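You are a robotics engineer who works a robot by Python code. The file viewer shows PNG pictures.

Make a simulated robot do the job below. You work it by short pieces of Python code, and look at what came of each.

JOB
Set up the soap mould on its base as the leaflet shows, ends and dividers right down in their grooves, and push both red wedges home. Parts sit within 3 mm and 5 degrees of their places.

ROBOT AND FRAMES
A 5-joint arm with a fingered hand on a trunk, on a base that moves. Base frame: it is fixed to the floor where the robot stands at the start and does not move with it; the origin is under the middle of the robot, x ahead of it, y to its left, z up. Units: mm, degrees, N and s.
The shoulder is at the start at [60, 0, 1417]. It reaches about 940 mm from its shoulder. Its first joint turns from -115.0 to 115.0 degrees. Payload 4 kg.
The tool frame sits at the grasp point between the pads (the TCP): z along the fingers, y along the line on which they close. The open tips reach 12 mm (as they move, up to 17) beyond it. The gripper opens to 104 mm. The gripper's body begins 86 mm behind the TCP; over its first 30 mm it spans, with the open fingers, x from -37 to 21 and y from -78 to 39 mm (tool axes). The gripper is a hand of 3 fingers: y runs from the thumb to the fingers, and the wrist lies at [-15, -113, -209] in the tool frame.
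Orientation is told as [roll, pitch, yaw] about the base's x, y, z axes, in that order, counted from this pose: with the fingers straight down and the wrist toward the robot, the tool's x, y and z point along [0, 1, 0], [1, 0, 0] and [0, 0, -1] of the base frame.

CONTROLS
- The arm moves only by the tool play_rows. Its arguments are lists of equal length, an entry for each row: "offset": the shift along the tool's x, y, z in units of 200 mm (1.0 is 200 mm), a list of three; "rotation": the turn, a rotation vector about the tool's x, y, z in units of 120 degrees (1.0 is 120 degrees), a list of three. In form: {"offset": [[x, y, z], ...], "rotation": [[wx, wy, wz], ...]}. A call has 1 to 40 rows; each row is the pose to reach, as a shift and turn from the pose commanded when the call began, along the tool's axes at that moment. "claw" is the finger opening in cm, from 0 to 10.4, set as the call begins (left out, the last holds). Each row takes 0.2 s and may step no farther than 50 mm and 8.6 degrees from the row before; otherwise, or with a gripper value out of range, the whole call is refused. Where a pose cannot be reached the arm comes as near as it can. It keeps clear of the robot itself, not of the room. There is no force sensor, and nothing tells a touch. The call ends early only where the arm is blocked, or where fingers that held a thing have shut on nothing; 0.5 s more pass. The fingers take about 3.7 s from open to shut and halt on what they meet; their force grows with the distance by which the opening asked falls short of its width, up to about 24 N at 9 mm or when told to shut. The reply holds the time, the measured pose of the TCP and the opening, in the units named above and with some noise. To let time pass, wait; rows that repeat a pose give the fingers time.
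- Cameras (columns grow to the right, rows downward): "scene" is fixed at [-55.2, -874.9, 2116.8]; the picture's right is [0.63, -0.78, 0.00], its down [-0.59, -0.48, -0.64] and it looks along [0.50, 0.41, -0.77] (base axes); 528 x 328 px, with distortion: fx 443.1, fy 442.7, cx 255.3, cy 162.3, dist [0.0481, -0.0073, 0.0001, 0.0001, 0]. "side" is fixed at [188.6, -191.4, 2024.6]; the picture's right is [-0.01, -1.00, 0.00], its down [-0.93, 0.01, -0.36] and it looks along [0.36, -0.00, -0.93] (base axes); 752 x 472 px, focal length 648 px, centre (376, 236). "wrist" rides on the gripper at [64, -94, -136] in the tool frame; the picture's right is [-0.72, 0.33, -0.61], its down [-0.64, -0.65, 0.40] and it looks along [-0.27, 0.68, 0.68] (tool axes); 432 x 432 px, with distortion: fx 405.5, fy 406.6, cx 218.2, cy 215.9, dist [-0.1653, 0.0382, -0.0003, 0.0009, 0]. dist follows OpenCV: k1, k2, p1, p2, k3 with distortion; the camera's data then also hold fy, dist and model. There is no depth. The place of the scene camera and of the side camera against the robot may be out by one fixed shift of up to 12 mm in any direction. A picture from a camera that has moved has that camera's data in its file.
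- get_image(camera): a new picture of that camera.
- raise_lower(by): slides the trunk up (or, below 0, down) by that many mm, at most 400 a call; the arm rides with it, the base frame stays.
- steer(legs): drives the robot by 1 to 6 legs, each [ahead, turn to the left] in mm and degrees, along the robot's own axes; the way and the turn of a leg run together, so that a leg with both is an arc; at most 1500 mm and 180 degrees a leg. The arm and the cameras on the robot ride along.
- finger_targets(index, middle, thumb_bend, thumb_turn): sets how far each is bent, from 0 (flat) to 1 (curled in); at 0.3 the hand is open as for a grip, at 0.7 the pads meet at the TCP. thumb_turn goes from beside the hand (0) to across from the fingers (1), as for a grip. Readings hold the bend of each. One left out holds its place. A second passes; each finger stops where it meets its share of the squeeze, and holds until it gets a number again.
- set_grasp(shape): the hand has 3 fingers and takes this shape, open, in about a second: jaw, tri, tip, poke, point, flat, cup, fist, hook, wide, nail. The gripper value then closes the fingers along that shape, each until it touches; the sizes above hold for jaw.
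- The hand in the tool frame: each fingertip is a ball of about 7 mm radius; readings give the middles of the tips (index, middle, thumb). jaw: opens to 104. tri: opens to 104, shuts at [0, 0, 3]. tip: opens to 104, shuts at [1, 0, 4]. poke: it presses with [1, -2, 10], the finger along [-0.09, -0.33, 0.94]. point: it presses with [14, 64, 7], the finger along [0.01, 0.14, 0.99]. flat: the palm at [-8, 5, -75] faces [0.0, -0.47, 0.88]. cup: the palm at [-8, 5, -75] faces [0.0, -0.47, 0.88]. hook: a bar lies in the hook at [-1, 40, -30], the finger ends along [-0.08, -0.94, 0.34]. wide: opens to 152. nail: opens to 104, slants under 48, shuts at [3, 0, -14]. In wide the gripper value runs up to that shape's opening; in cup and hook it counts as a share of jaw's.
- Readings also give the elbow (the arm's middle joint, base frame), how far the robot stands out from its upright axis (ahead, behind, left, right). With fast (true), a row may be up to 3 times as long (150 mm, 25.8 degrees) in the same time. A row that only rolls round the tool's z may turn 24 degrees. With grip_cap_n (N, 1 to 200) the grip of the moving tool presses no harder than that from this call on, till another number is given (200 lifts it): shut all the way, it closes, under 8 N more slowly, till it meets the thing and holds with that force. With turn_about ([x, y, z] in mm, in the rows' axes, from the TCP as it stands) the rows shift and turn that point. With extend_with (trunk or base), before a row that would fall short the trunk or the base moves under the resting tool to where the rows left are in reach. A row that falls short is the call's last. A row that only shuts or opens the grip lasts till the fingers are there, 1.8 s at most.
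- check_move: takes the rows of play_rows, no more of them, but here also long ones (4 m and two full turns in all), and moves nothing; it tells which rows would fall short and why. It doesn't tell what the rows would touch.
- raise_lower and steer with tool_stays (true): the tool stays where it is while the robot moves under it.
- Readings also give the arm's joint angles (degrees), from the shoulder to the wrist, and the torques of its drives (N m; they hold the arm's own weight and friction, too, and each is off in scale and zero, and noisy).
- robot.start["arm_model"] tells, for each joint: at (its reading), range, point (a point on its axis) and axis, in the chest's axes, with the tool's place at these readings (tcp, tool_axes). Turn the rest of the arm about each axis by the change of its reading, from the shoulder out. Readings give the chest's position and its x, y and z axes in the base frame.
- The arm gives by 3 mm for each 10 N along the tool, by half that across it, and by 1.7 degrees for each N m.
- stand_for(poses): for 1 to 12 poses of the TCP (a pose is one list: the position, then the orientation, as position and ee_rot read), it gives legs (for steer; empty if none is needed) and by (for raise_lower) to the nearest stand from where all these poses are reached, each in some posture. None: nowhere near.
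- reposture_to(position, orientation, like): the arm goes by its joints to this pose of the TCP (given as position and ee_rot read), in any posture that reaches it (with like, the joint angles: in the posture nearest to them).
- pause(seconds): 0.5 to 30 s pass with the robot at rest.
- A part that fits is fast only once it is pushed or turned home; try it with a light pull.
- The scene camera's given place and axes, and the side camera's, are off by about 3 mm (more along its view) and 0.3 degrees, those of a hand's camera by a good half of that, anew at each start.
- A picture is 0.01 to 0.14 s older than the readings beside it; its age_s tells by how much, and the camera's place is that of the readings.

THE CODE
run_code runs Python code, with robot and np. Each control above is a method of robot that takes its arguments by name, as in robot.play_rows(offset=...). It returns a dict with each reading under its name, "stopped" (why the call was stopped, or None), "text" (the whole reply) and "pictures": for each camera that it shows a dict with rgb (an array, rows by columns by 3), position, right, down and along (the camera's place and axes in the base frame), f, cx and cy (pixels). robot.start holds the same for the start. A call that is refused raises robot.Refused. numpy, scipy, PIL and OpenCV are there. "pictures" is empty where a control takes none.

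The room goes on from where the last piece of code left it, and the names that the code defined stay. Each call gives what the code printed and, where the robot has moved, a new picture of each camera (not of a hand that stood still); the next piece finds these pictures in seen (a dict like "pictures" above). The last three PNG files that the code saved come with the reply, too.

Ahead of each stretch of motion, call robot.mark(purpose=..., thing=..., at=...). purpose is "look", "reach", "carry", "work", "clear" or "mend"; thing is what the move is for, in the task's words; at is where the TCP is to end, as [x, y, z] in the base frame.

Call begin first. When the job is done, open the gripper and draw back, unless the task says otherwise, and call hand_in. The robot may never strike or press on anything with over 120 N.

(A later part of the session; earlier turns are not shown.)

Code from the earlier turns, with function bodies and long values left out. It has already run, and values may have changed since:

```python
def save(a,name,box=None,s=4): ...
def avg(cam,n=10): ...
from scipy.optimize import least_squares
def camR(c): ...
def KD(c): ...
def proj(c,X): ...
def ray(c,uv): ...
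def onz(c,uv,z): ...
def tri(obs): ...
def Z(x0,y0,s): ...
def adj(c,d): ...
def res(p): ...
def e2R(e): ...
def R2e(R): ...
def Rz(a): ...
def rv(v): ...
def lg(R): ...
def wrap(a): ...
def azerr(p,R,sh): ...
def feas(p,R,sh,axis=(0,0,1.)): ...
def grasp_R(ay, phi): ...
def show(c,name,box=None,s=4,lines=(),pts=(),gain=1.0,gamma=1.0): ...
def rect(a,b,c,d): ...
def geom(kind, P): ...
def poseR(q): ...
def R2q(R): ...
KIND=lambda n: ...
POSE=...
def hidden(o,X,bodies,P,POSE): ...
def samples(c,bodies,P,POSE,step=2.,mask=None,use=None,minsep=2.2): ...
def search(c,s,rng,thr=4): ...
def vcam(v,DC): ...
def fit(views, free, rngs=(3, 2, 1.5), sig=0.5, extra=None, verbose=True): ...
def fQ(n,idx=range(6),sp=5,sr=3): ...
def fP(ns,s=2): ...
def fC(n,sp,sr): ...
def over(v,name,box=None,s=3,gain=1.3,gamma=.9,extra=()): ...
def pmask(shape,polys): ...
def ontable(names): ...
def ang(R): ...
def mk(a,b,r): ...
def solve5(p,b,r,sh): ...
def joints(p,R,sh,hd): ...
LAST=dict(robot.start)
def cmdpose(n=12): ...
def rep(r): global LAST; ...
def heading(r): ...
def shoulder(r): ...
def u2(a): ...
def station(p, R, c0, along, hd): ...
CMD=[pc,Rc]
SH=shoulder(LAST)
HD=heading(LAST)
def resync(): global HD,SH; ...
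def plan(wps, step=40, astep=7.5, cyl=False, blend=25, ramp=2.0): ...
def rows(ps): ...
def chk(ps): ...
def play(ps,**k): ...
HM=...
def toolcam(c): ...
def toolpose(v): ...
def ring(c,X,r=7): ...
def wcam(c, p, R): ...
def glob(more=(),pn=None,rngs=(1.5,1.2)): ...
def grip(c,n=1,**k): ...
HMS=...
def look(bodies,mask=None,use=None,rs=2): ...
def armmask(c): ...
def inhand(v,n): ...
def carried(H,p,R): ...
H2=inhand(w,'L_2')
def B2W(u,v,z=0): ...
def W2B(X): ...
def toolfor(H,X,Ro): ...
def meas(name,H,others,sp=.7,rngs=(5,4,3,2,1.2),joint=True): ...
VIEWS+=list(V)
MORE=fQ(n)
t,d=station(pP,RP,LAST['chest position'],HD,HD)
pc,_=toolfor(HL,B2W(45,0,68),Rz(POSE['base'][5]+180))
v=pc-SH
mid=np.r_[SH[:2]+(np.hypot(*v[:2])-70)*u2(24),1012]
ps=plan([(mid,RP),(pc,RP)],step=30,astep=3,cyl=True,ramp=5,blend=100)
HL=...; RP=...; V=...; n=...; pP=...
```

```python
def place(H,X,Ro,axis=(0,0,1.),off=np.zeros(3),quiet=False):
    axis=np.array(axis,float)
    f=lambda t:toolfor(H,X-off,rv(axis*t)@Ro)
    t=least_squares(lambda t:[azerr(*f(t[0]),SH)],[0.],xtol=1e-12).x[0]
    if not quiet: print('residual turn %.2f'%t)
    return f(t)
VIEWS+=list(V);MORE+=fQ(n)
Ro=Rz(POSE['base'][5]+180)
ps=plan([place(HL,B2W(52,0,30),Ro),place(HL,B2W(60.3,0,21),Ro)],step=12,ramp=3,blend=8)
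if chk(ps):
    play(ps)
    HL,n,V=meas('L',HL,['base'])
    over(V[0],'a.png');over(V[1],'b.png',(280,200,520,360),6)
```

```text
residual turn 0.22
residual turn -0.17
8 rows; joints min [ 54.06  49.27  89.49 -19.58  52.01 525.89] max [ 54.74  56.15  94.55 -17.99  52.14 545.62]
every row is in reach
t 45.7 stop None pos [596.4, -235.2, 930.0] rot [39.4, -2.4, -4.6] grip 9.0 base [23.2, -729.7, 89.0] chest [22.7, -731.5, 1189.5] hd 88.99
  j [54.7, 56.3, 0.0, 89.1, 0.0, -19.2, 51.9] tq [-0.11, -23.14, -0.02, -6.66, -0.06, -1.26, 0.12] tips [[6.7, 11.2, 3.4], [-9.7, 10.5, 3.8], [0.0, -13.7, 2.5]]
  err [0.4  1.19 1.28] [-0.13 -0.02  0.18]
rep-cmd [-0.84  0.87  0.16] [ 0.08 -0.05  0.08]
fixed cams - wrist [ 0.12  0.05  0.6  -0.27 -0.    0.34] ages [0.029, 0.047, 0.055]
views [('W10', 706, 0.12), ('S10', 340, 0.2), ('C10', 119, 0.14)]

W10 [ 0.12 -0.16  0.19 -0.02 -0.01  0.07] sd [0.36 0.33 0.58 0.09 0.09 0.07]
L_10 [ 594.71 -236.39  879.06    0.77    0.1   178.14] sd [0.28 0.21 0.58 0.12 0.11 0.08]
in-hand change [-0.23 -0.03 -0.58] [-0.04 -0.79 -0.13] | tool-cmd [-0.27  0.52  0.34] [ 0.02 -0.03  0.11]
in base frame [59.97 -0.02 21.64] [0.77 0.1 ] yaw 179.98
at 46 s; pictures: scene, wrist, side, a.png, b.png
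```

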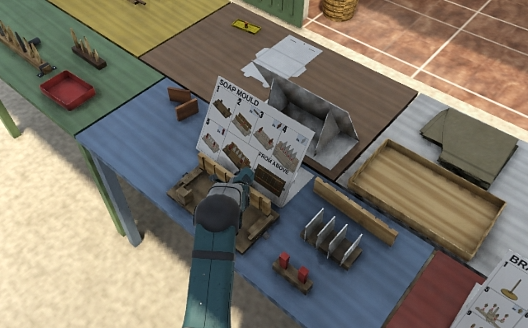

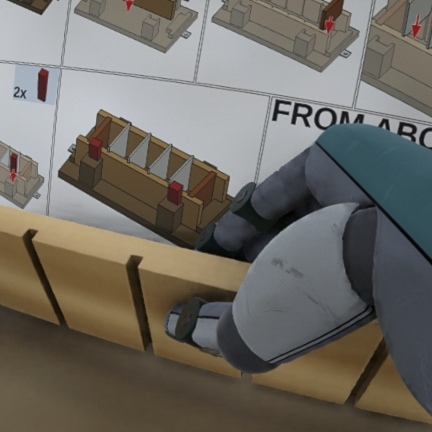

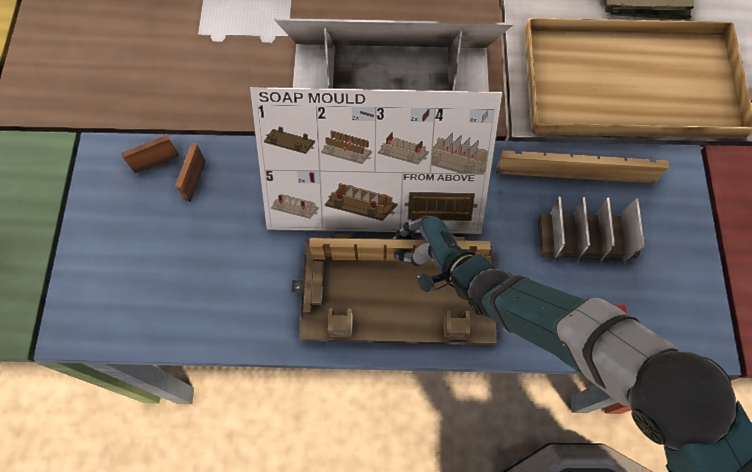

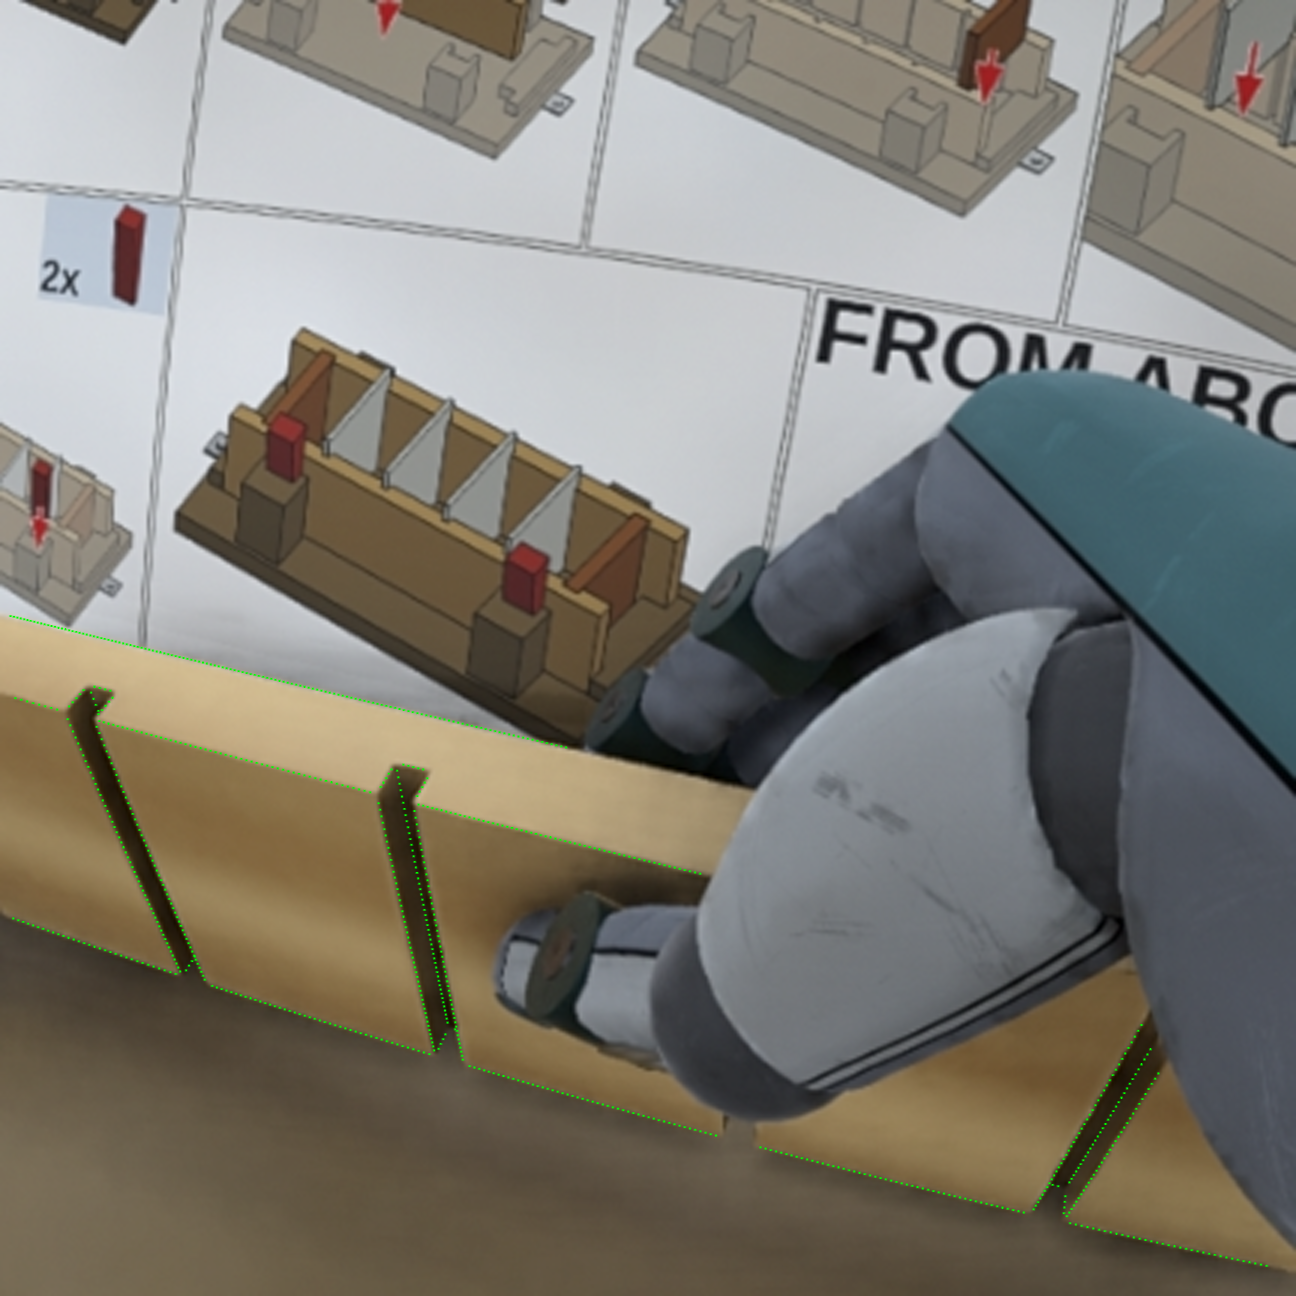

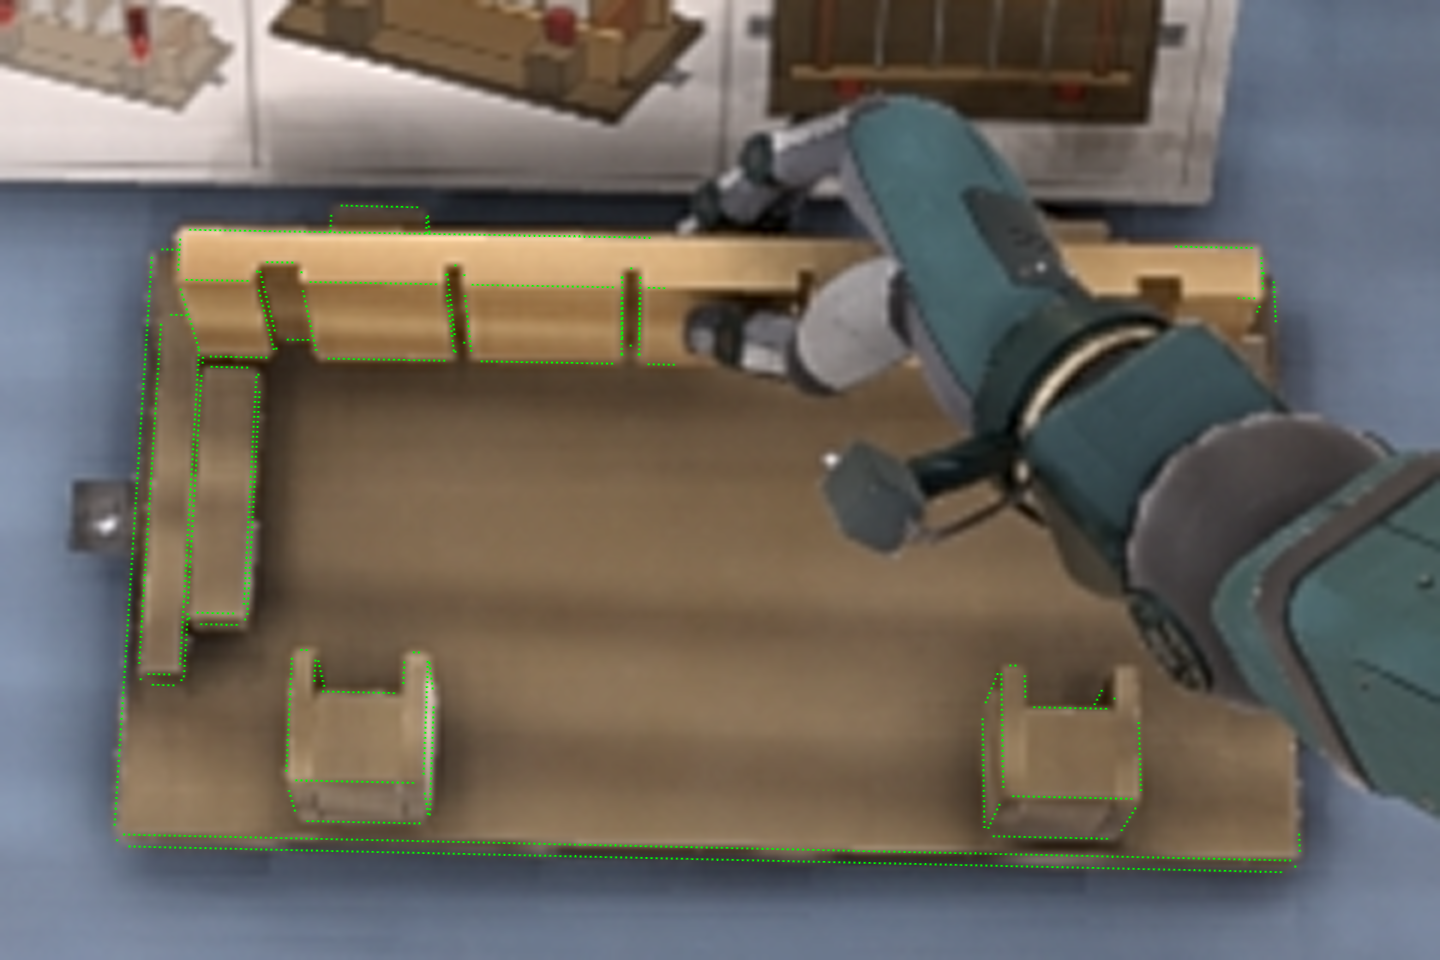

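```python
ps=plan([place(HL,B2W(60.4,-.1,16),Ro),place(HL,B2W(60.3,-.1,-.5),Ro)],step=5,ramp=2,blend=2)
if chk(ps):
    play(ps)
    HL,n,V=meas('L',HL,['base'])
    over(V[1],'b.png',(280,200,520,360),6)
```

```text
residual turn -0.67
residual turn -0.66
7 rows; joints min [ 54.75  56.36  88.43 -21.77  52.24 545.66] max [ 54.77  59.13  89.48 -19.75  52.85 549.63]
every row is in reach
t 47.6 stop None pos [595.5, -235.3, 907.6] rot [40.2, -2.3, -5.2] grip 9.2 base [23.2, -729.7, 89.0] chest [22.5, -731.4, 1189.5] hd 88.99
  j [54.7, 59.1, 0.0, 88.4, 0.0, -21.6, 52.7] tq [0.1, -23.42, -0.14, -6.7, -0.07, -1.15, 0.1] tips [[11.6, 7.5, 3.0], [-10.6, 10.0, 4.3], [1.4, -15.7, 2.9]]
  err [-0.63  1.35  0.67] [-0.12 -0.03  0.14]
rep-cmd [-1.5   0.85 -0.01] [-0.14 -0.1   0.02]
fixed cams - wrist [-0.84 -0.58  0.22 -0.2  -0.25  0.15] ages [0.054, 0.039, 0.047]
views [('W11', 675, 0.12), ('S11', 319, 0.21), ('C11', 139, 0.11)]

W11 [-0.52 -0.71  0.95  0.03 -0.01  0.01] sd [0.31 0.33 0.35 0.08 0.09 0.07]
L_11 [ 594.91 -235.8   858.92    0.05    3.51  178.06] sd [0.23 0.21 0.29 0.12 0.11 0.08]
in-hand change [1.49 0.89 0.03] [-2.28  0.2  -2.64] | tool-cmd [-1.14 -0.36  1.03] [-0.04 -0.06  0.02]
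in base frame [60.15  0.57  1.5 ] [0.05 3.51] yaw 179.90
at 48 s; pictures: scene, wrist, side, b.png
```

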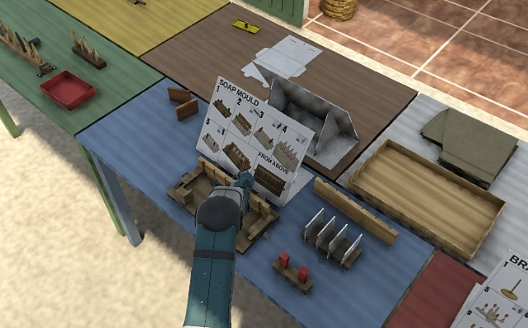

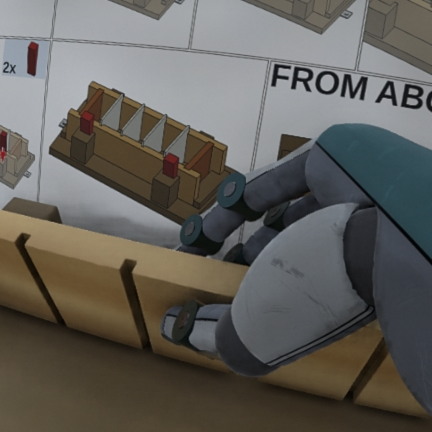

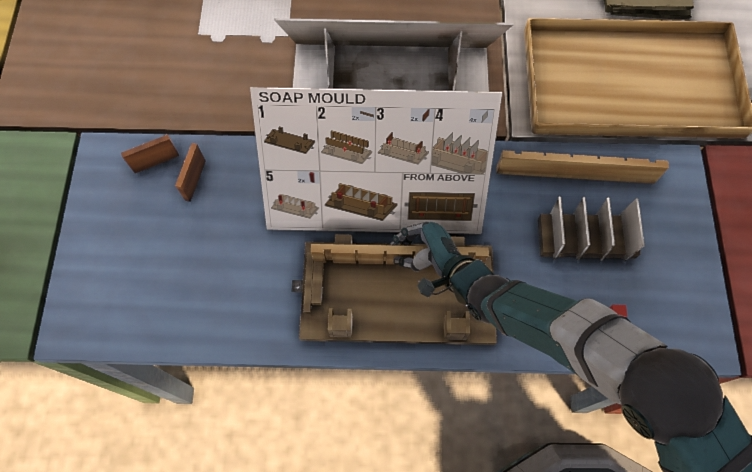

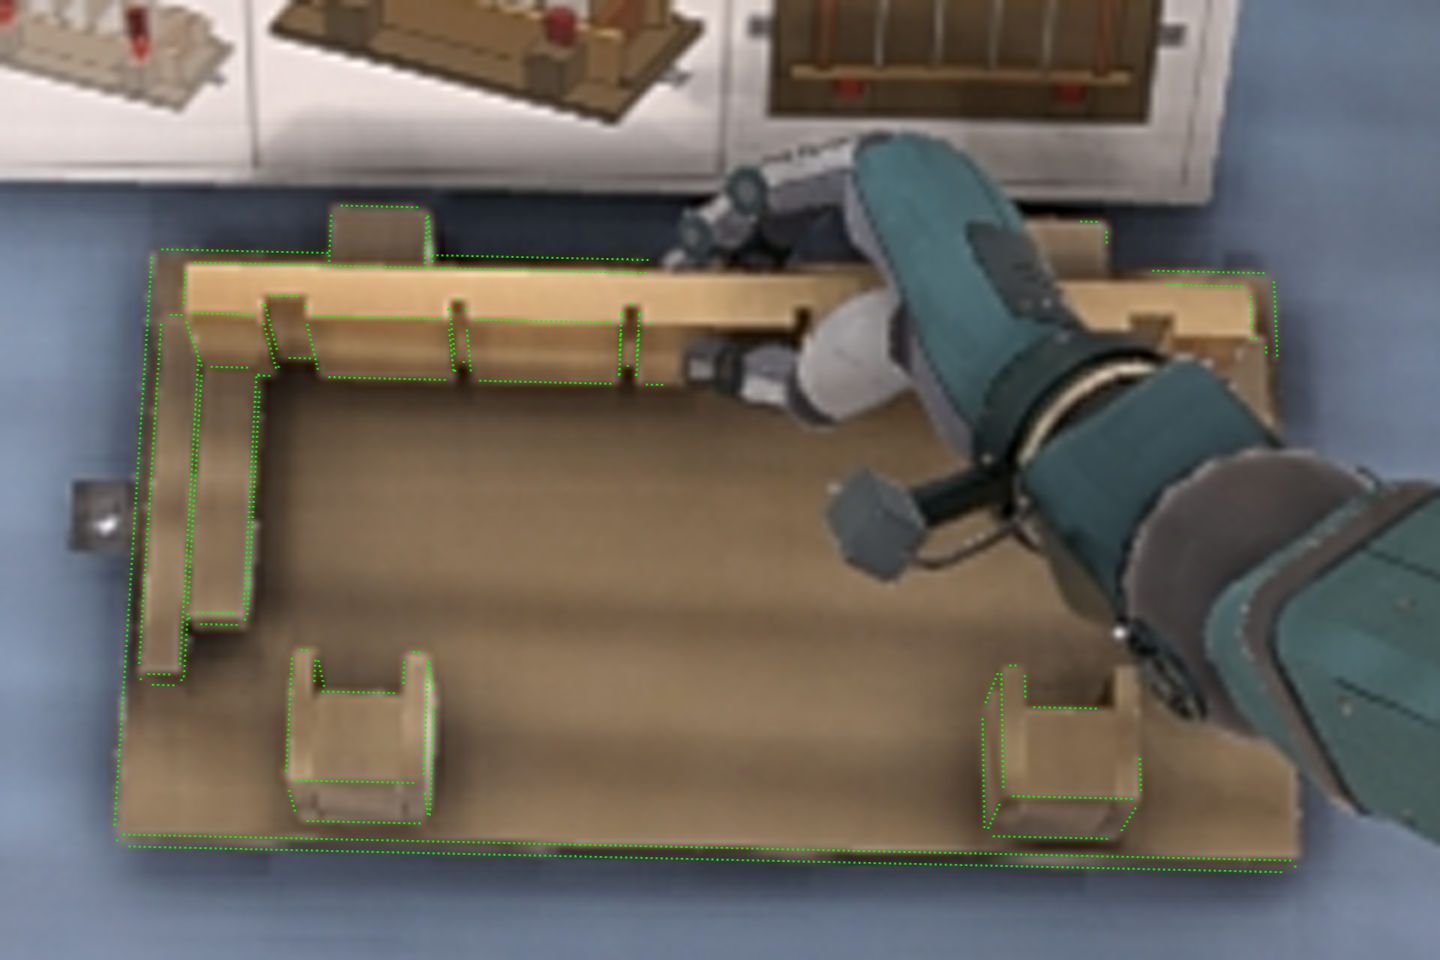

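```python
robot.mark(purpose='clear',thing='far side board',at=list(CMD[0]+[0,0,70]))
grip(4.4)
qR=POSE['R_0'];RR=grasp_R(qR[5],0);pR=np.r_[qR[:2],890.4]+.6*RR[:,1]
t,d=station(pR,RR,LAST['chest position'],HD,HD);print(t,d)
pre=pR+[0,0,62]-np.r_[t*u2(HD),0]
ps=plan([(CMD[0]+[0,0,70],CMD[1]),(np.array([650,-500,1010.]),grasp_R(0,20)),(pre,RR)],step=45,blend=40)
for p,R in ps: print(p)
robot.mark(purpose='reach',thing='right side board (near side of the mould)',at=list(pR))
if chk(ps):
    play(ps)
    r=rep(robot.steer(legs=[[t/.993,0]]));resync();print(azerr(pR,RR,SH))
```

```text
t 48.9 stop None pos [595.9, -235.1, 907.3] rot [40.2, -2.4, -5.2] grip 43.4 base [23.2, -729.7, 89.0] chest [22.6, -731.5, 1189.5] hd 88.99
  j [54.7, 59.2, 0.0, 88.3, 0.0, -21.7, 52.6] tq [-0.09, -21.41, -0.12, -5.65, -0.1, -0.85, -0.03] tips [[6.2, 29.2, 3.7], [-11.1, 28.7, 3.6], [-0.3, -30.1, 2.6]]
  err [-0.23  1.55  0.37] [-0.13 -0.13  0.14]
115.45951684331354 643.9553045079213
[ 596.13 -236.65  920.89]
[ 596.21 -237.06  948.8 ]
[ 601.22 -261.55  979.03]
[ 609.52 -302.1   985.15]
[ 617.85 -342.83  990.26]
[ 626.18 -383.57  995.38]
[ 634.51 -424.3  1000.49]
[ 642.85 -465.03 1005.6 ]
[ 655.18 -504.9  1006.49]
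[ 674.71 -541.1   999.05]
[ 695.76 -576.1   989.72]
[ 716.8  -611.1   980.39]
[ 737.85 -646.1   971.06]
[ 758.89 -681.09  961.73]
[ 772.92 -704.43  955.51]
[ 779.93 -716.09  952.4 ]
16 rows; joints min [ 54.77  38.73  57.43 -20.78  -0.   504.78] max [ 93.54  63.09  99.69  22.47  52.85 644.58]
every row is in reach
t 52.5 stop None pos [781.0, -717.9, 954.5] rot [0.2, 0.2, -4.7] grip 43.6 base [23.2, -729.7, 89.0] chest [22.3, -732.6, 1190.4] hd 88.99
  j [93.6, 63.3, 0.0, 56.6, 0.0, 23.3, 0.1] tq [-0.31, -24.22, -0.19, -7.52, -0.09, -0.68, 0.06] tips [[6.2, 29.4, 3.9], [-11.1, 28.7, 3.6], [-0.3, -30.1, 2.6]]
  err [ 1.07 -1.81  2.1 ] [ 0.22  0.18 -0.16]
t 54.0 stop None pos [782.6, -603.8, 956.0] rot [0.0, 0.1, -4.6] grip 43.6 base [26.1, -623.6, 89.1] chest [24.3, -620.0, 1191.0] hd 89.11
  j [93.6, 63.1, 0.0, 57.1, 0.0, 22.9, 0.1] tq [0.3, -24.15, -0.24, -7.5, -0.07, -0.69, 0.0] tips [[6.2, 29.4, 3.9], [-11.1, 28.7, 3.6], [-0.3, -30.1, 2.6]]
cmd [ 781.88 -603.92  953.88] [-4.47 53.11  0.12] azerr 0.00
0.3523637391934358
at 54 s; pictures: scene, wrist, side
```

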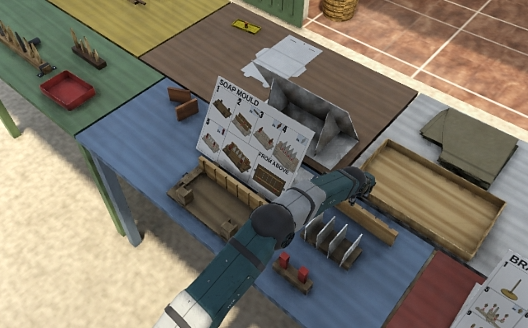

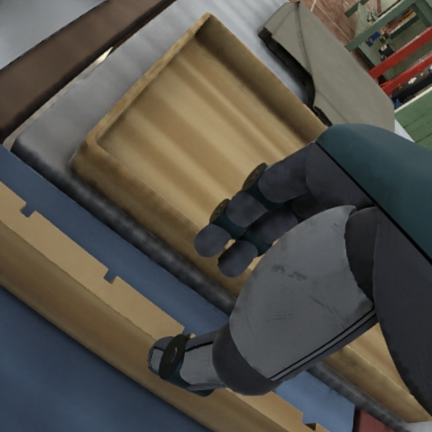

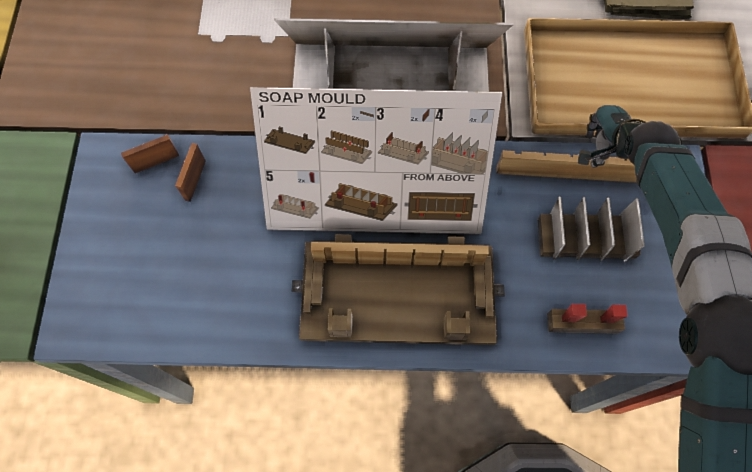

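```python
POSE['L_f']=np.r_[B2W(60,0,0),0,0,POSE['base'][5]+180]
V=look(['base','L_f','R_0'],mask=HM)
fit(V,fC(V[0]['id'],1.5,.15)+fQ('L_f'));print(W2B(POSE['L_f'][:3]))
VIEWS+=list(V);MORE+=fQ('L_f');glob(MORE);print(W2B(POSE['L_f'][:3]))
p,R=toolpose(V[0]);print('tool-cmd',p-CMD[0],lg(R@CMD[1].T))
qR=POSE['R_0'];RR=grasp_R(qR[5],0);pR=np.r_[qR[:2],892]+.6*RR[:,1]
RR,dl=feas(pR,RR,SH,axis=RR[:,1]);print(dl)
def pick(name,p,R,claw,others,tol=.9,cap=None,step=20):
    ps=plan([(p,R)],step=step,ramp=3)
    if not chk(ps): return
    play(ps,claw=claw)
    V=look(others+[name],mask=HM|HMS);w=V[0]
    fit([w],fC(w['id'],1.5,.15));pp,RR_=toolpose(w);print('tool-cmd',pp-CMD[0],lg(RR_@CMD[1].T))
    H=inhand(w,name);ax=0 if KIND(name) in('side','wedge') else 1
    e=((np.array([0,-.6,3])-H[0])@H[1]);print('pinch in part frame',e)
    if abs(e[ax])<tol: grip(0,2,**({} if cap is None else dict(grip_cap_n=cap)))
    return H,V
HR,V=pick('R_0',pR,RR,3.2,['base','L_f'])
```

```text
rep-cmd [-1.    0.27  0.04] [ 0.08 -0.04  0.06]
views [('W12', 396, 0.08), ('S12', 671, 0.16), ('C12', 221, 0.12)]

W12 [ 0.18 -0.09  0.54 -0.01  0.    0.02] sd [0.41 0.39 0.35 0.1  0.09 0.06]
L_f [ 594.61 -236.08  858.42    0.21   -0.12  178.1 ] sd [0.41 0.29 1.08 0.39 0.2  0.16]
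[59.86  0.28  1.  ]
views [('S1', 975, 0.14), ('C0', 416, 0.1), ('W0', 601, 0.16), ('W1', 722, 0.1), ('W2', 787, 0.12), ('W7', 755, 0.13), ('S7', 394, 0.14), ('C7', 173, 0.11), ('W9', 743, 0.14), ('S9', 335, 0.18), ('C9', 133, 0.12), ('W12', 395, 0.07), ('S12', 664, 0.15), ('C12', 218, 0.12)]
bu=94.79(0.22) bv=179.48(0.22) bt=17.30(0.30) pu0=68.37(0.24) pu1=89.99(0.26) pv=104.06(0.13) pw=14.62(0.13) ph=54.69(0.20) ru0=-47.92(0.69) ru1=67.72(0.30) rv0=161.04(0.27) rv1=173.70(0.23) rh=13.33(0.17) su0=-28.74(0.89) su1=50.79(0.28) sv0=142.54(0.29) ku0=-89.37(0.26) ku1=-50.35(0.33) ku2=-62.72(0.31) kw0=13.05(0.20) kw1=19.97(0.12) kh=54.63(0.27) sT=15.80(0.06) sL=319.65(0.43) sH=69.38(0.17) gd=6.01(0.05) gE=129.84(0.21) gEw=13.22(0.23) gP=51.93(0.09) gw=5.43(0.04) eL=94.78(0.50) eT=11.42(0.31) eH=69.17(0.31)
side [ 3.53  5.35 -0.41 -0.18 -0.02 -0.03] sd [1.55 1.32 1.43 0.06 0.08 0.05]
scene [-1.4   1.78 -0.59 -0.11  0.43  0.12] sd [2.48 2.02 2.35 0.07 0.1  0.07]
mount [ 1.23 -0.02 -1.63 -0.04 -0.05  0.05] sd [0.37 0.34 0.76 0.05 0.06 0.05]
L_7 [ 556.11 -153.11  971.62   -2.03   -1.24  131.13] sd [0.49 0.37 0.71 0.1  0.11 0.08]
L_9 [ 580.17 -235.78  926.03   -0.37    0.44  178.62] sd [0.47 0.36 0.68 0.1  0.12 0.09]
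L_f [ 593.99 -235.64  859.04    0.19   -0.08  178.11] sd [0.63 0.46 1.31 0.42 0.22 0.17]
W0 [0.15 0.18 0.04 0.07 0.   0.01] sd [0.4  0.41 0.38 0.05 0.05 0.05]
W1 [-0.05 -0.26  0.04  0.01  0.05 -0.  ] sd [0.34 0.31 0.29 0.05 0.06 0.04]
W2 [ 0.1   0.36 -0.34  0.01  0.03  0.02] sd [0.33 0.31 0.28 0.05 0.06 0.04]
W7 [-0.28 -0.09  0.11 -0.01 -0.03 -0.01] sd [0.35 0.34 0.42 0.06 0.06 0.06]
W9 [ 0.1  -0.44 -0.09 -0.02 -0.01 -0.02] sd [0.34 0.4  0.38 0.06 0.07 0.06]
W12 [ 0.02  0.18  0.2  -0.   -0.    0.01] sd [0.44 0.45 0.35 0.07 0.07 0.06]
base [ 534.15 -234.05  857.95    0.      0.     -1.85] sd [0.52 0.37 0.62 0.05]
L_0 [669.77  88.88 840.65   0.     0.    89.64] sd [0.46 0.43 0.6  0.05]
R_0 [ 780.78 -600.14  840.64    0.      0.     -4.52] sd [0.58 0.53 0.61 0.08]
A_0 [816.68 253.99 840.65   0.     0.   -65.17] sd [0.7  0.67 0.61 0.65]
B_0 [775.27 170.2  840.65   0.     0.   -13.8 ] sd [0.71 0.55 0.61 0.27]
[59.86  0.34  1.1 ]
tool-cmd [-0.38  0.46  0.21] [ 0.04 -0.02  0.04]
0.24223950369353245
7 rows; joints min [ 93.31  63.58  55.18  18.1    0.14 645.34] max [ 93.56  69.71  57.11  22.41   0.4  649.71]
every row is in reach
t 55.7 stop None pos [782.0, -599.1, 893.0] rot [0.2, 0.2, -4.5] grip 32.4 base [26.1, -623.7, 89.1] chest [24.6, -620.4, 1190.7] hd 89.11
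  j [93.3, 69.8, 0.0, 54.7, 0.0, 18.6, 0.4] tq [-0.52, -24.76, -0.17, -7.07, -0.14, -0.71, 0.06] tips [[6.2, 23.2, 3.6], [-9.5, 23.2, 2.9], [0.6, -23.9, 2.9]]
  err [0.62 1.08 1.  ] [-0.03  0.2   0.02]
rep-cmd [ 0.14 -0.42  1.71] [0.1  0.11 0.08]
views [('W13', 492, 0.08)]

W13 [-0.06  0.22 -0.2   0.02  0.04  0.04] sd [0.33 0.24 0.25 0.07 0.1  0.06]
tool-cmd [-0.12  0.29  0.43] [0.07 0.09 0.08]
pinch in part frame [-0.15  0.29 48.79]
t 57.3 stop None pos [782.0, -599.4, 892.9] rot [0.2, 0.1, -4.5] grip 9.3 base [26.1, -623.7, 89.1] chest [24.6, -620.4, 1190.7] hd 89.10
  j [93.3, 69.8, 0.0, 54.8, 0.0, 18.5, 0.4] tq [-0.23, -25.04, -0.34, -7.24, -0.05, -0.59, 0.07] tips [[6.5, 12.3, 4.5], [-11.3, 12.8, 3.9], [-0.1, -12.7, 2.0]]
  err [0.62 0.78 0.9 ] [-0.03  0.1   0.02]
at 57 s; pictures: scene, wrist, side
```

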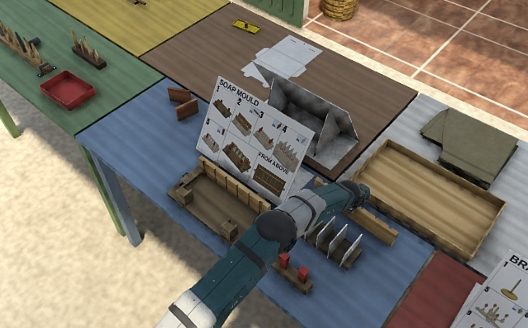

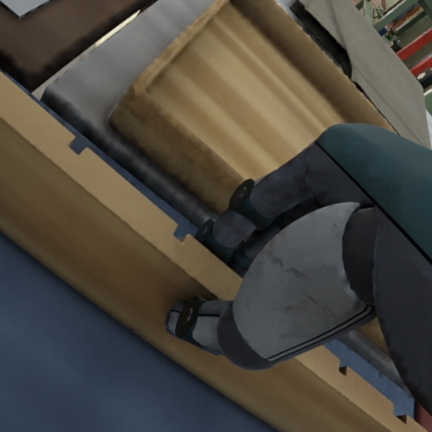

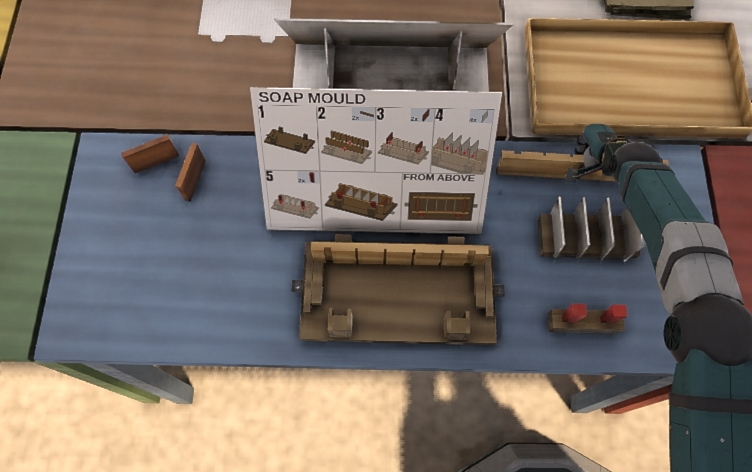

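```python
VIEWS.append(V[0])
Ro=Rz(POSE['base'][5]);pP,RP=toolfor(HR,B2W(-41,0),Ro)
robot.mark(purpose='carry',thing='right side board (near side of the mould)',at=list(pP))
t,d=station(pP,RP,LAST['chest position'],HD,HD);print(t,d)
pre=pP+[15,0,108]-np.r_[t*u2(HD),0]
ps=plan([(CMD[0]+[0,0,125],CMD[1]),(pre,RP)],step=32,astep=3,blend=45,ramp=4)
for p,R in ps[:10]: print(p)
if chk(ps):
    play(ps)
    HR,n,V=meas('R',HR,['base','L_f'],joint=False)
    pP,RP=toolfor(HR,B2W(-41,0),Ro);print(ang(RP),station(pP,RP,LAST['chest position'],HD,HD))
```

```text
323.6504281436962 349.6138954623091
[ 781.38 -600.18  897.99]
[ 781.38 -600.18  909.97]
[ 781.38 -600.18  927.93]
[ 781.38 -600.18  951.88]
[ 780.76 -600.08  981.8 ]
[ 767.85 -598.03 1007.95]
[ 740.18 -593.64 1016.92]
[ 710.62 -588.95 1017.19]
[ 681.04 -584.25 1017.27]
[ 651.47 -579.55 1017.35]
17 rows; joints min [ 90.48  17.7   55.54  -3.56   0.4  366.7 ] max [ 93.31  69.   128.96  24.59   0.5  648.91]
every row is in reach
t 61.2 stop None pos [503.3, -556.6, 1020.4] rot [0.3, 0.3, -1.8] grip 9.1 base [26.1, -623.7, 89.1] chest [24.7, -620.3, 1190.7] hd 89.11
  j [90.5, 17.4, 0.0, 128.8, 0.0, -2.9, 0.4] tq [0.17, -14.04, -0.02, -6.3, -0.07, -0.7, 0.07] tips [[6.4, 12.2, 4.2], [-11.4, 12.1, 4.6], [-0.1, -12.7, 2.0]]
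  err [-0.32 -0.53  2.66] [ 0.    0.2  -0.03]
rep-cmd [-0.75 -1.    1.74] [0.03 0.15 0.03]
fixed cams - wrist [ 0.49 -0.03 -1.81  0.21  0.25  0.05] ages [0.05, 0.101, 0.043]
views [('W14', 563, 0.08)]

W14 [ 0.  0. -0.  0. -0.  0.] sd [0.69 0.69 0.69 0.1  0.1  0.1 ]
R_14 [ 501.66 -557.28  966.59   -0.21    0.73   -2.51] sd [0.79 0.8  0.75 0.14 0.16 0.13]
in-hand change [-0.55 -0.86  0.09] [ 0.65 -0.22  0.68] | tool-cmd [-0.54 -0.44  0.73] [0.02 0.08 0.01]
in base frame [ -22.05 -324.11  108.64] [-0.21  0.73] yaw -0.67
(np.float64(-0.4127405333095456), np.float64(52.43871852594315), np.float64(0.856126477069125)) (np.float64(315.9657789040567), np.float64(347.56321909684))
at 61 s; pictures: scene, wrist, side
```

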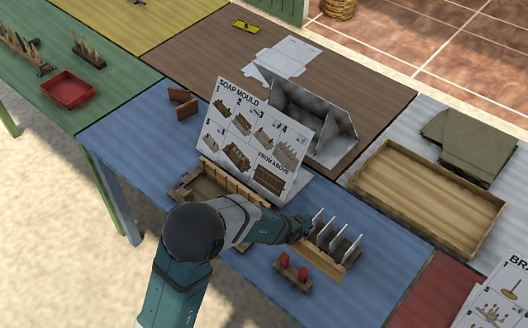

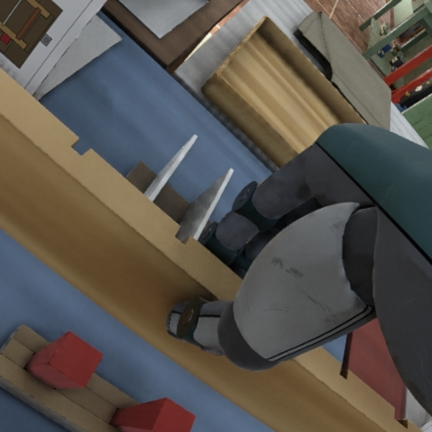

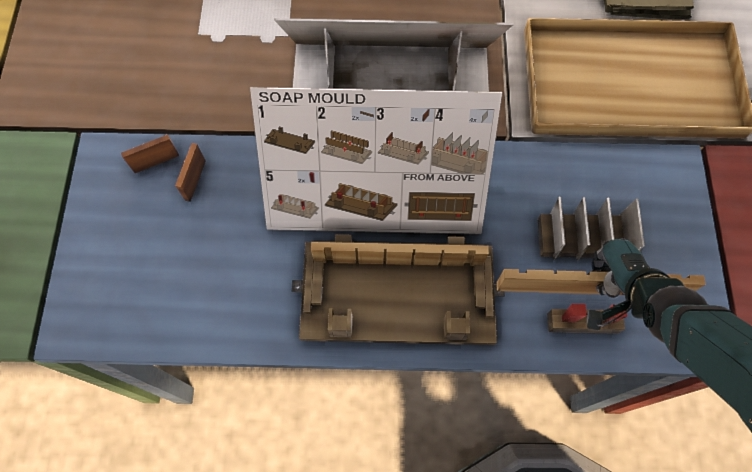

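```python
V14=V
r=rep(robot.steer(legs=[[318/.987,0]]));resync()
ps=plan([place(HR,B2W(-28,0,64),Ro)],step=15,ramp=3)
if chk(ps):
    play(ps)
    HR,n,V=meas('R',HR,['base','L_f'])
    pP,RP=toolfor(HR,B2W(-41,0),Ro);print(ang(RP),station(pP,RP,LAST['chest position'],HD,HD))
    over(V[0],'a.png');over(V[1],'b.png',(280,200,520,360),6)
```

```text
t 63.3 stop None pos [508.6, -239.7, 1019.5] rot [0.3, 0.3, -1.8] grip 9.1 base [27.6, -304.1, 88.9] chest [29.4, -302.6, 1190.0] hd 89.11
  j [90.6, 17.5, 0.0, 128.7, 0.0, -2.8, 0.4] tq [-1.4, -13.57, -0.16, -6.4, -0.07, -0.81, 0.14] tips [[6.4, 12.2, 4.2], [-11.4, 12.1, 4.6], [-0.1, -12.7, 2.0]]
cmd [ 508.03 -238.53 1018.3 ] [-1.46 53.38  0.44] azerr 0.14
residual turn -0.25
6 rows; joints min [ 89.78  17.96 129.   -11.7    0.47 360.8 ] max [ 90.41  24.05 130.09  -3.66   0.86 366.49]
every row is in reach
t 65.1 stop None pos [506.5, -232.6, 974.2] rot [0.6, -0.4, -1.6] grip 9.2 base [27.6, -304.3, 88.9] chest [29.8, -302.7, 1189.8] hd 89.12
  j [89.8, 24.1, 0.0, 129.9, 0.0, -11.3, 1.0] tq [-0.39, -14.02, -0.32, -5.43, -0.12, -0.86, 0.1] tips [[6.4, 12.2, 4.2], [-11.4, 12.1, 4.6], [-0.1, -12.7, 2.0]]
  err [-0.4  -0.06  0.36] [ 0.08  0.16 -0.25]
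rep-cmd [-1.47  0.44 -0.3 ] [ 0.07  0.17 -0.08]
fixed cams - wrist [0.41 0.15 0.55 0.25 0.08 0.04] ages [0.051, 0.069, 0.077]
views [('W15', 838, 0.11), ('S15', 563, 0.17), ('C15', 225, 0.14)]

W15 [ 0.02  0.4   0.85  0.06  0.05 -0.04] sd [0.24 0.29 0.22 0.05 0.06 0.05]
R_15 [ 504.92 -232.68  922.28   -0.31    0.09   -2.36] sd [0.23 0.19 0.24 0.1  0.18 0.08]
in-hand change [-0.34  0.02  0.03] [-0.05 -0.4   0.17] | tool-cmd [-1.13  0.71  0.36] [ 0.1   0.14 -0.08]
in base frame [-29.26   0.42  64.33] [-0.31  0.09] yaw -0.51
(np.float64(0.28497626051619335), np.float64(52.475555847689066), np.float64(1.5113386385719265)) (np.float64(-7.735353063420303), np.float64(347.67324472464463))
at 65 s; pictures: scene, wrist, side, a.png, b.png
```

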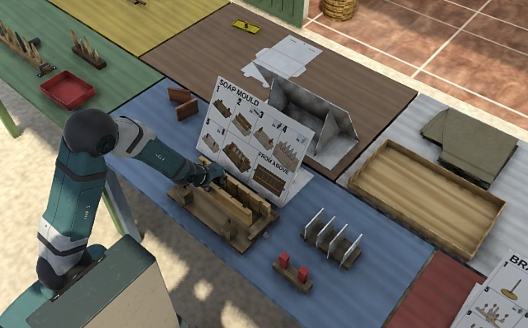

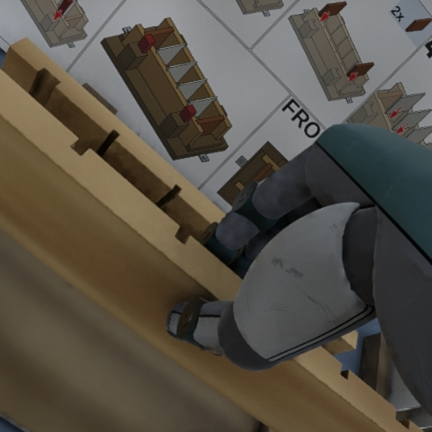

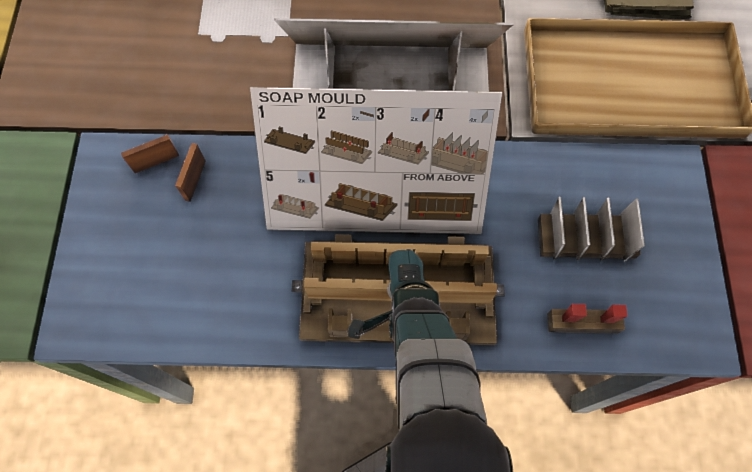

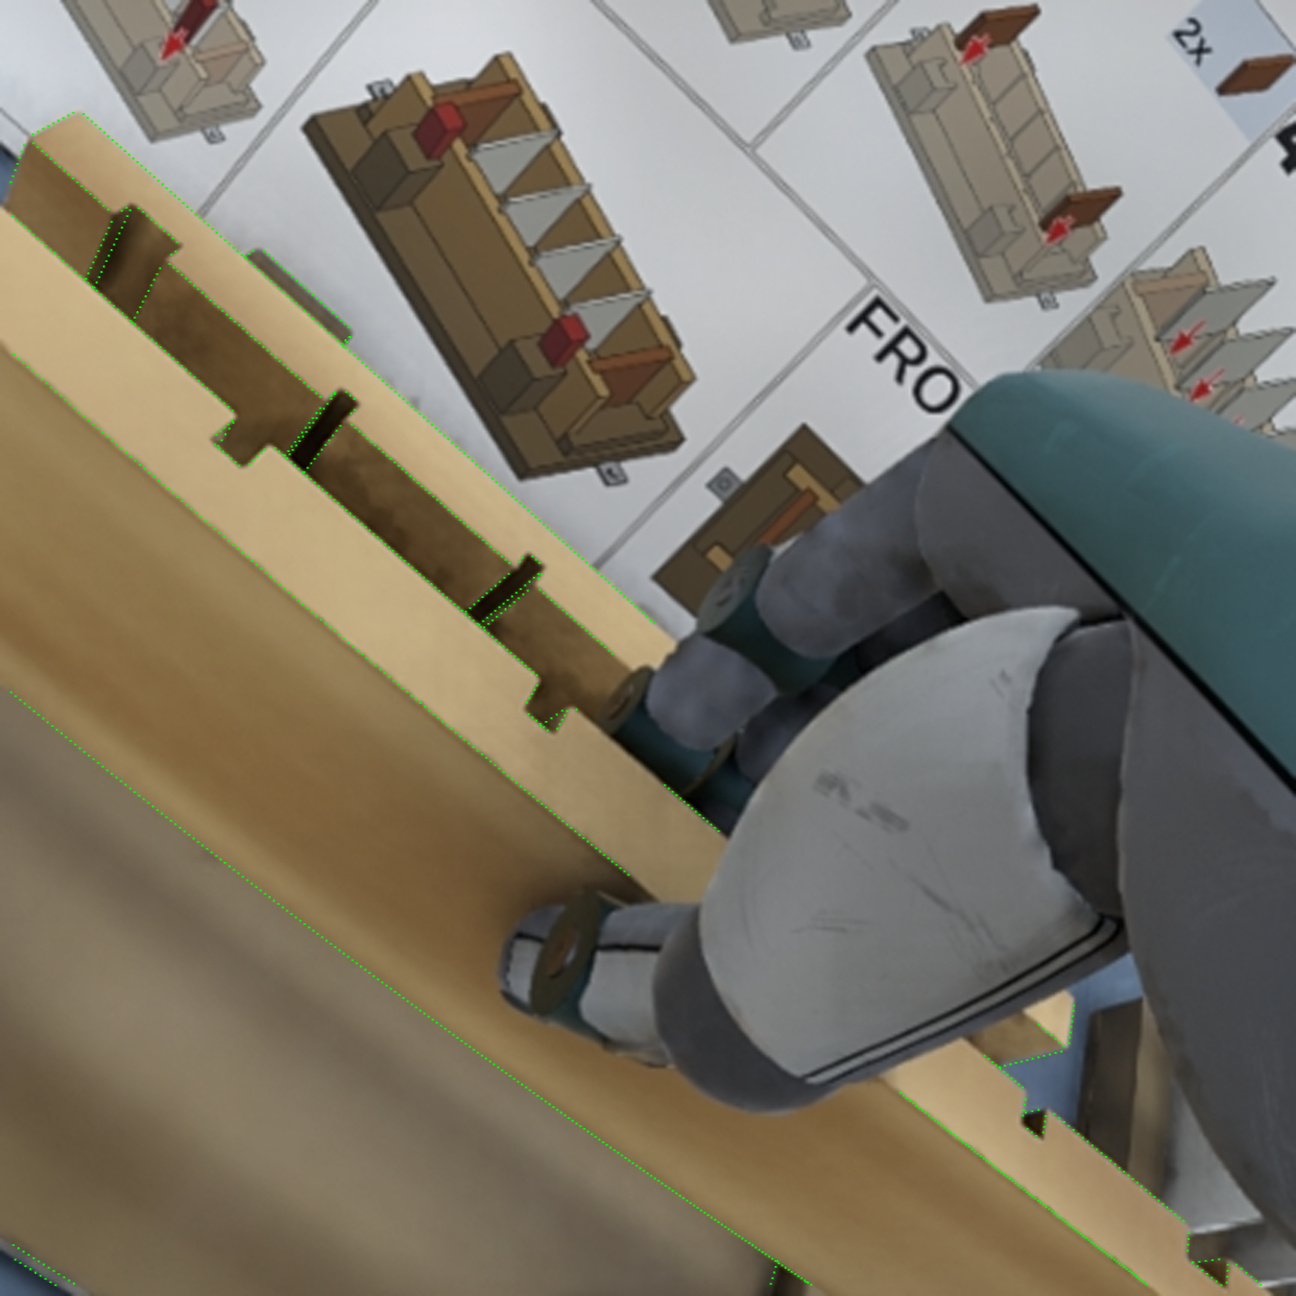

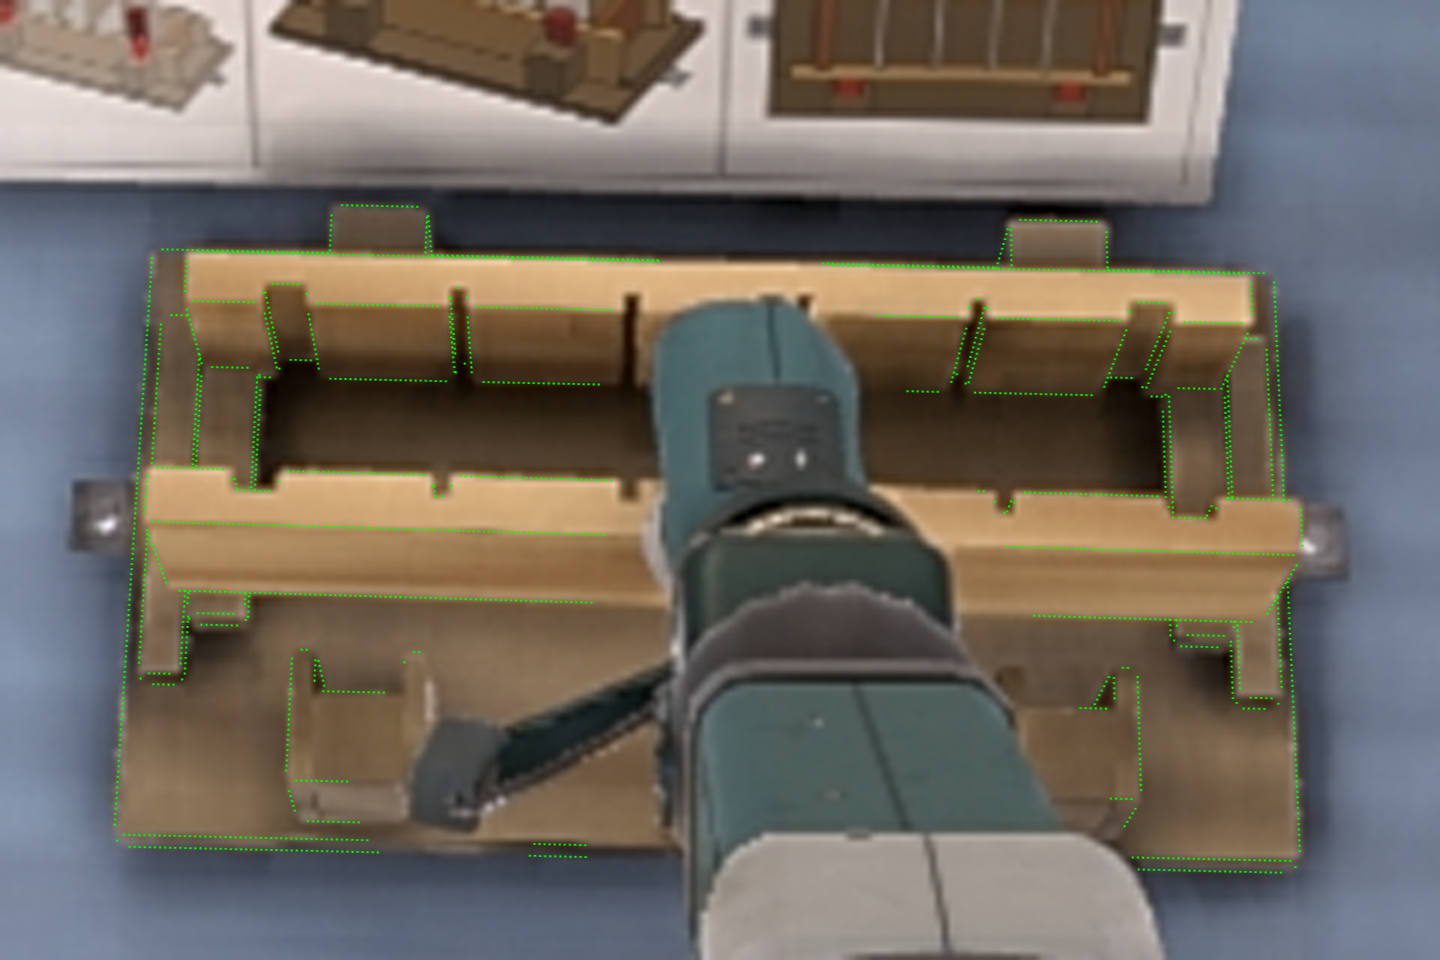

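```python
VIEWS+=list(V);MORE+=fQ(n)
ax=np.array([.5,0,1.])
ps=plan([place(HR,B2W(-35,0,32),Ro,ax),place(HR,B2W(-41.6,-.2,20),Ro,ax)],step=12,ramp=3,blend=8)
if chk(ps):
    play(ps)
    HR,n,V=meas('R',HR,['base','L_f'])
```

```text
residual turn -0.56
residual turn -0.56
7 rows; joints min [ 89.75  24.44 130.2  -19.75   0.87 351.12] max [ 89.77  30.28 131.94 -12.2    1.05 360.27]
every row is in reach
t 67.0 stop None pos [493.7, -232.1, 930.2] rot [0.6, -0.4, -1.6] grip 9.2 base [27.6, -304.3, 88.9] chest [29.8, -302.7, 1189.8] hd 89.12
  j [89.8, 30.3, 0.0, 131.7, 0.0, -19.3, 0.9] tq [-0.5, -15.08, -0.01, -4.09, -0.1, -0.75, 0.1] tips [[6.4, 12.2, 4.2], [-11.4, 12.1, 4.6], [-0.1, -12.7, 2.0]]
  err [ 0.38 -0.03  0.33] [-0.04  0.12 -0.12]
rep-cmd [-0.62 -0.76 -0.23] [ 0.02  0.09 -0.01]
fixed cams - wrist [ 0.58 -0.01 -0.86  0.11  0.28  0.04] ages [0.043, 0.061, 0.069]
views [('W16', 1259, 0.14), ('S16', 638, 0.17), ('C16', 229, 0.11)]

W16 [ 0.13  0.77  0.66 -0.03  0.1   0.02] sd [0.21 0.21 0.21 0.04 0.06 0.04]
R_16 [ 491.98 -232.7   878.25   -0.43    0.04   -2.01] sd [0.18 0.15 0.2  0.09 0.14 0.07]
in-hand change [-0.15  0.08  0.02] [-0.09 -0.12 -0.39] | tool-cmd [-0.53  0.38  0.32] [-0.02  0.15  0.02]
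in base frame [-42.19  -0.01  20.3 ] [-0.43  0.04] yaw -0.16
at 67 s; pictures: scene, wrist, side
```

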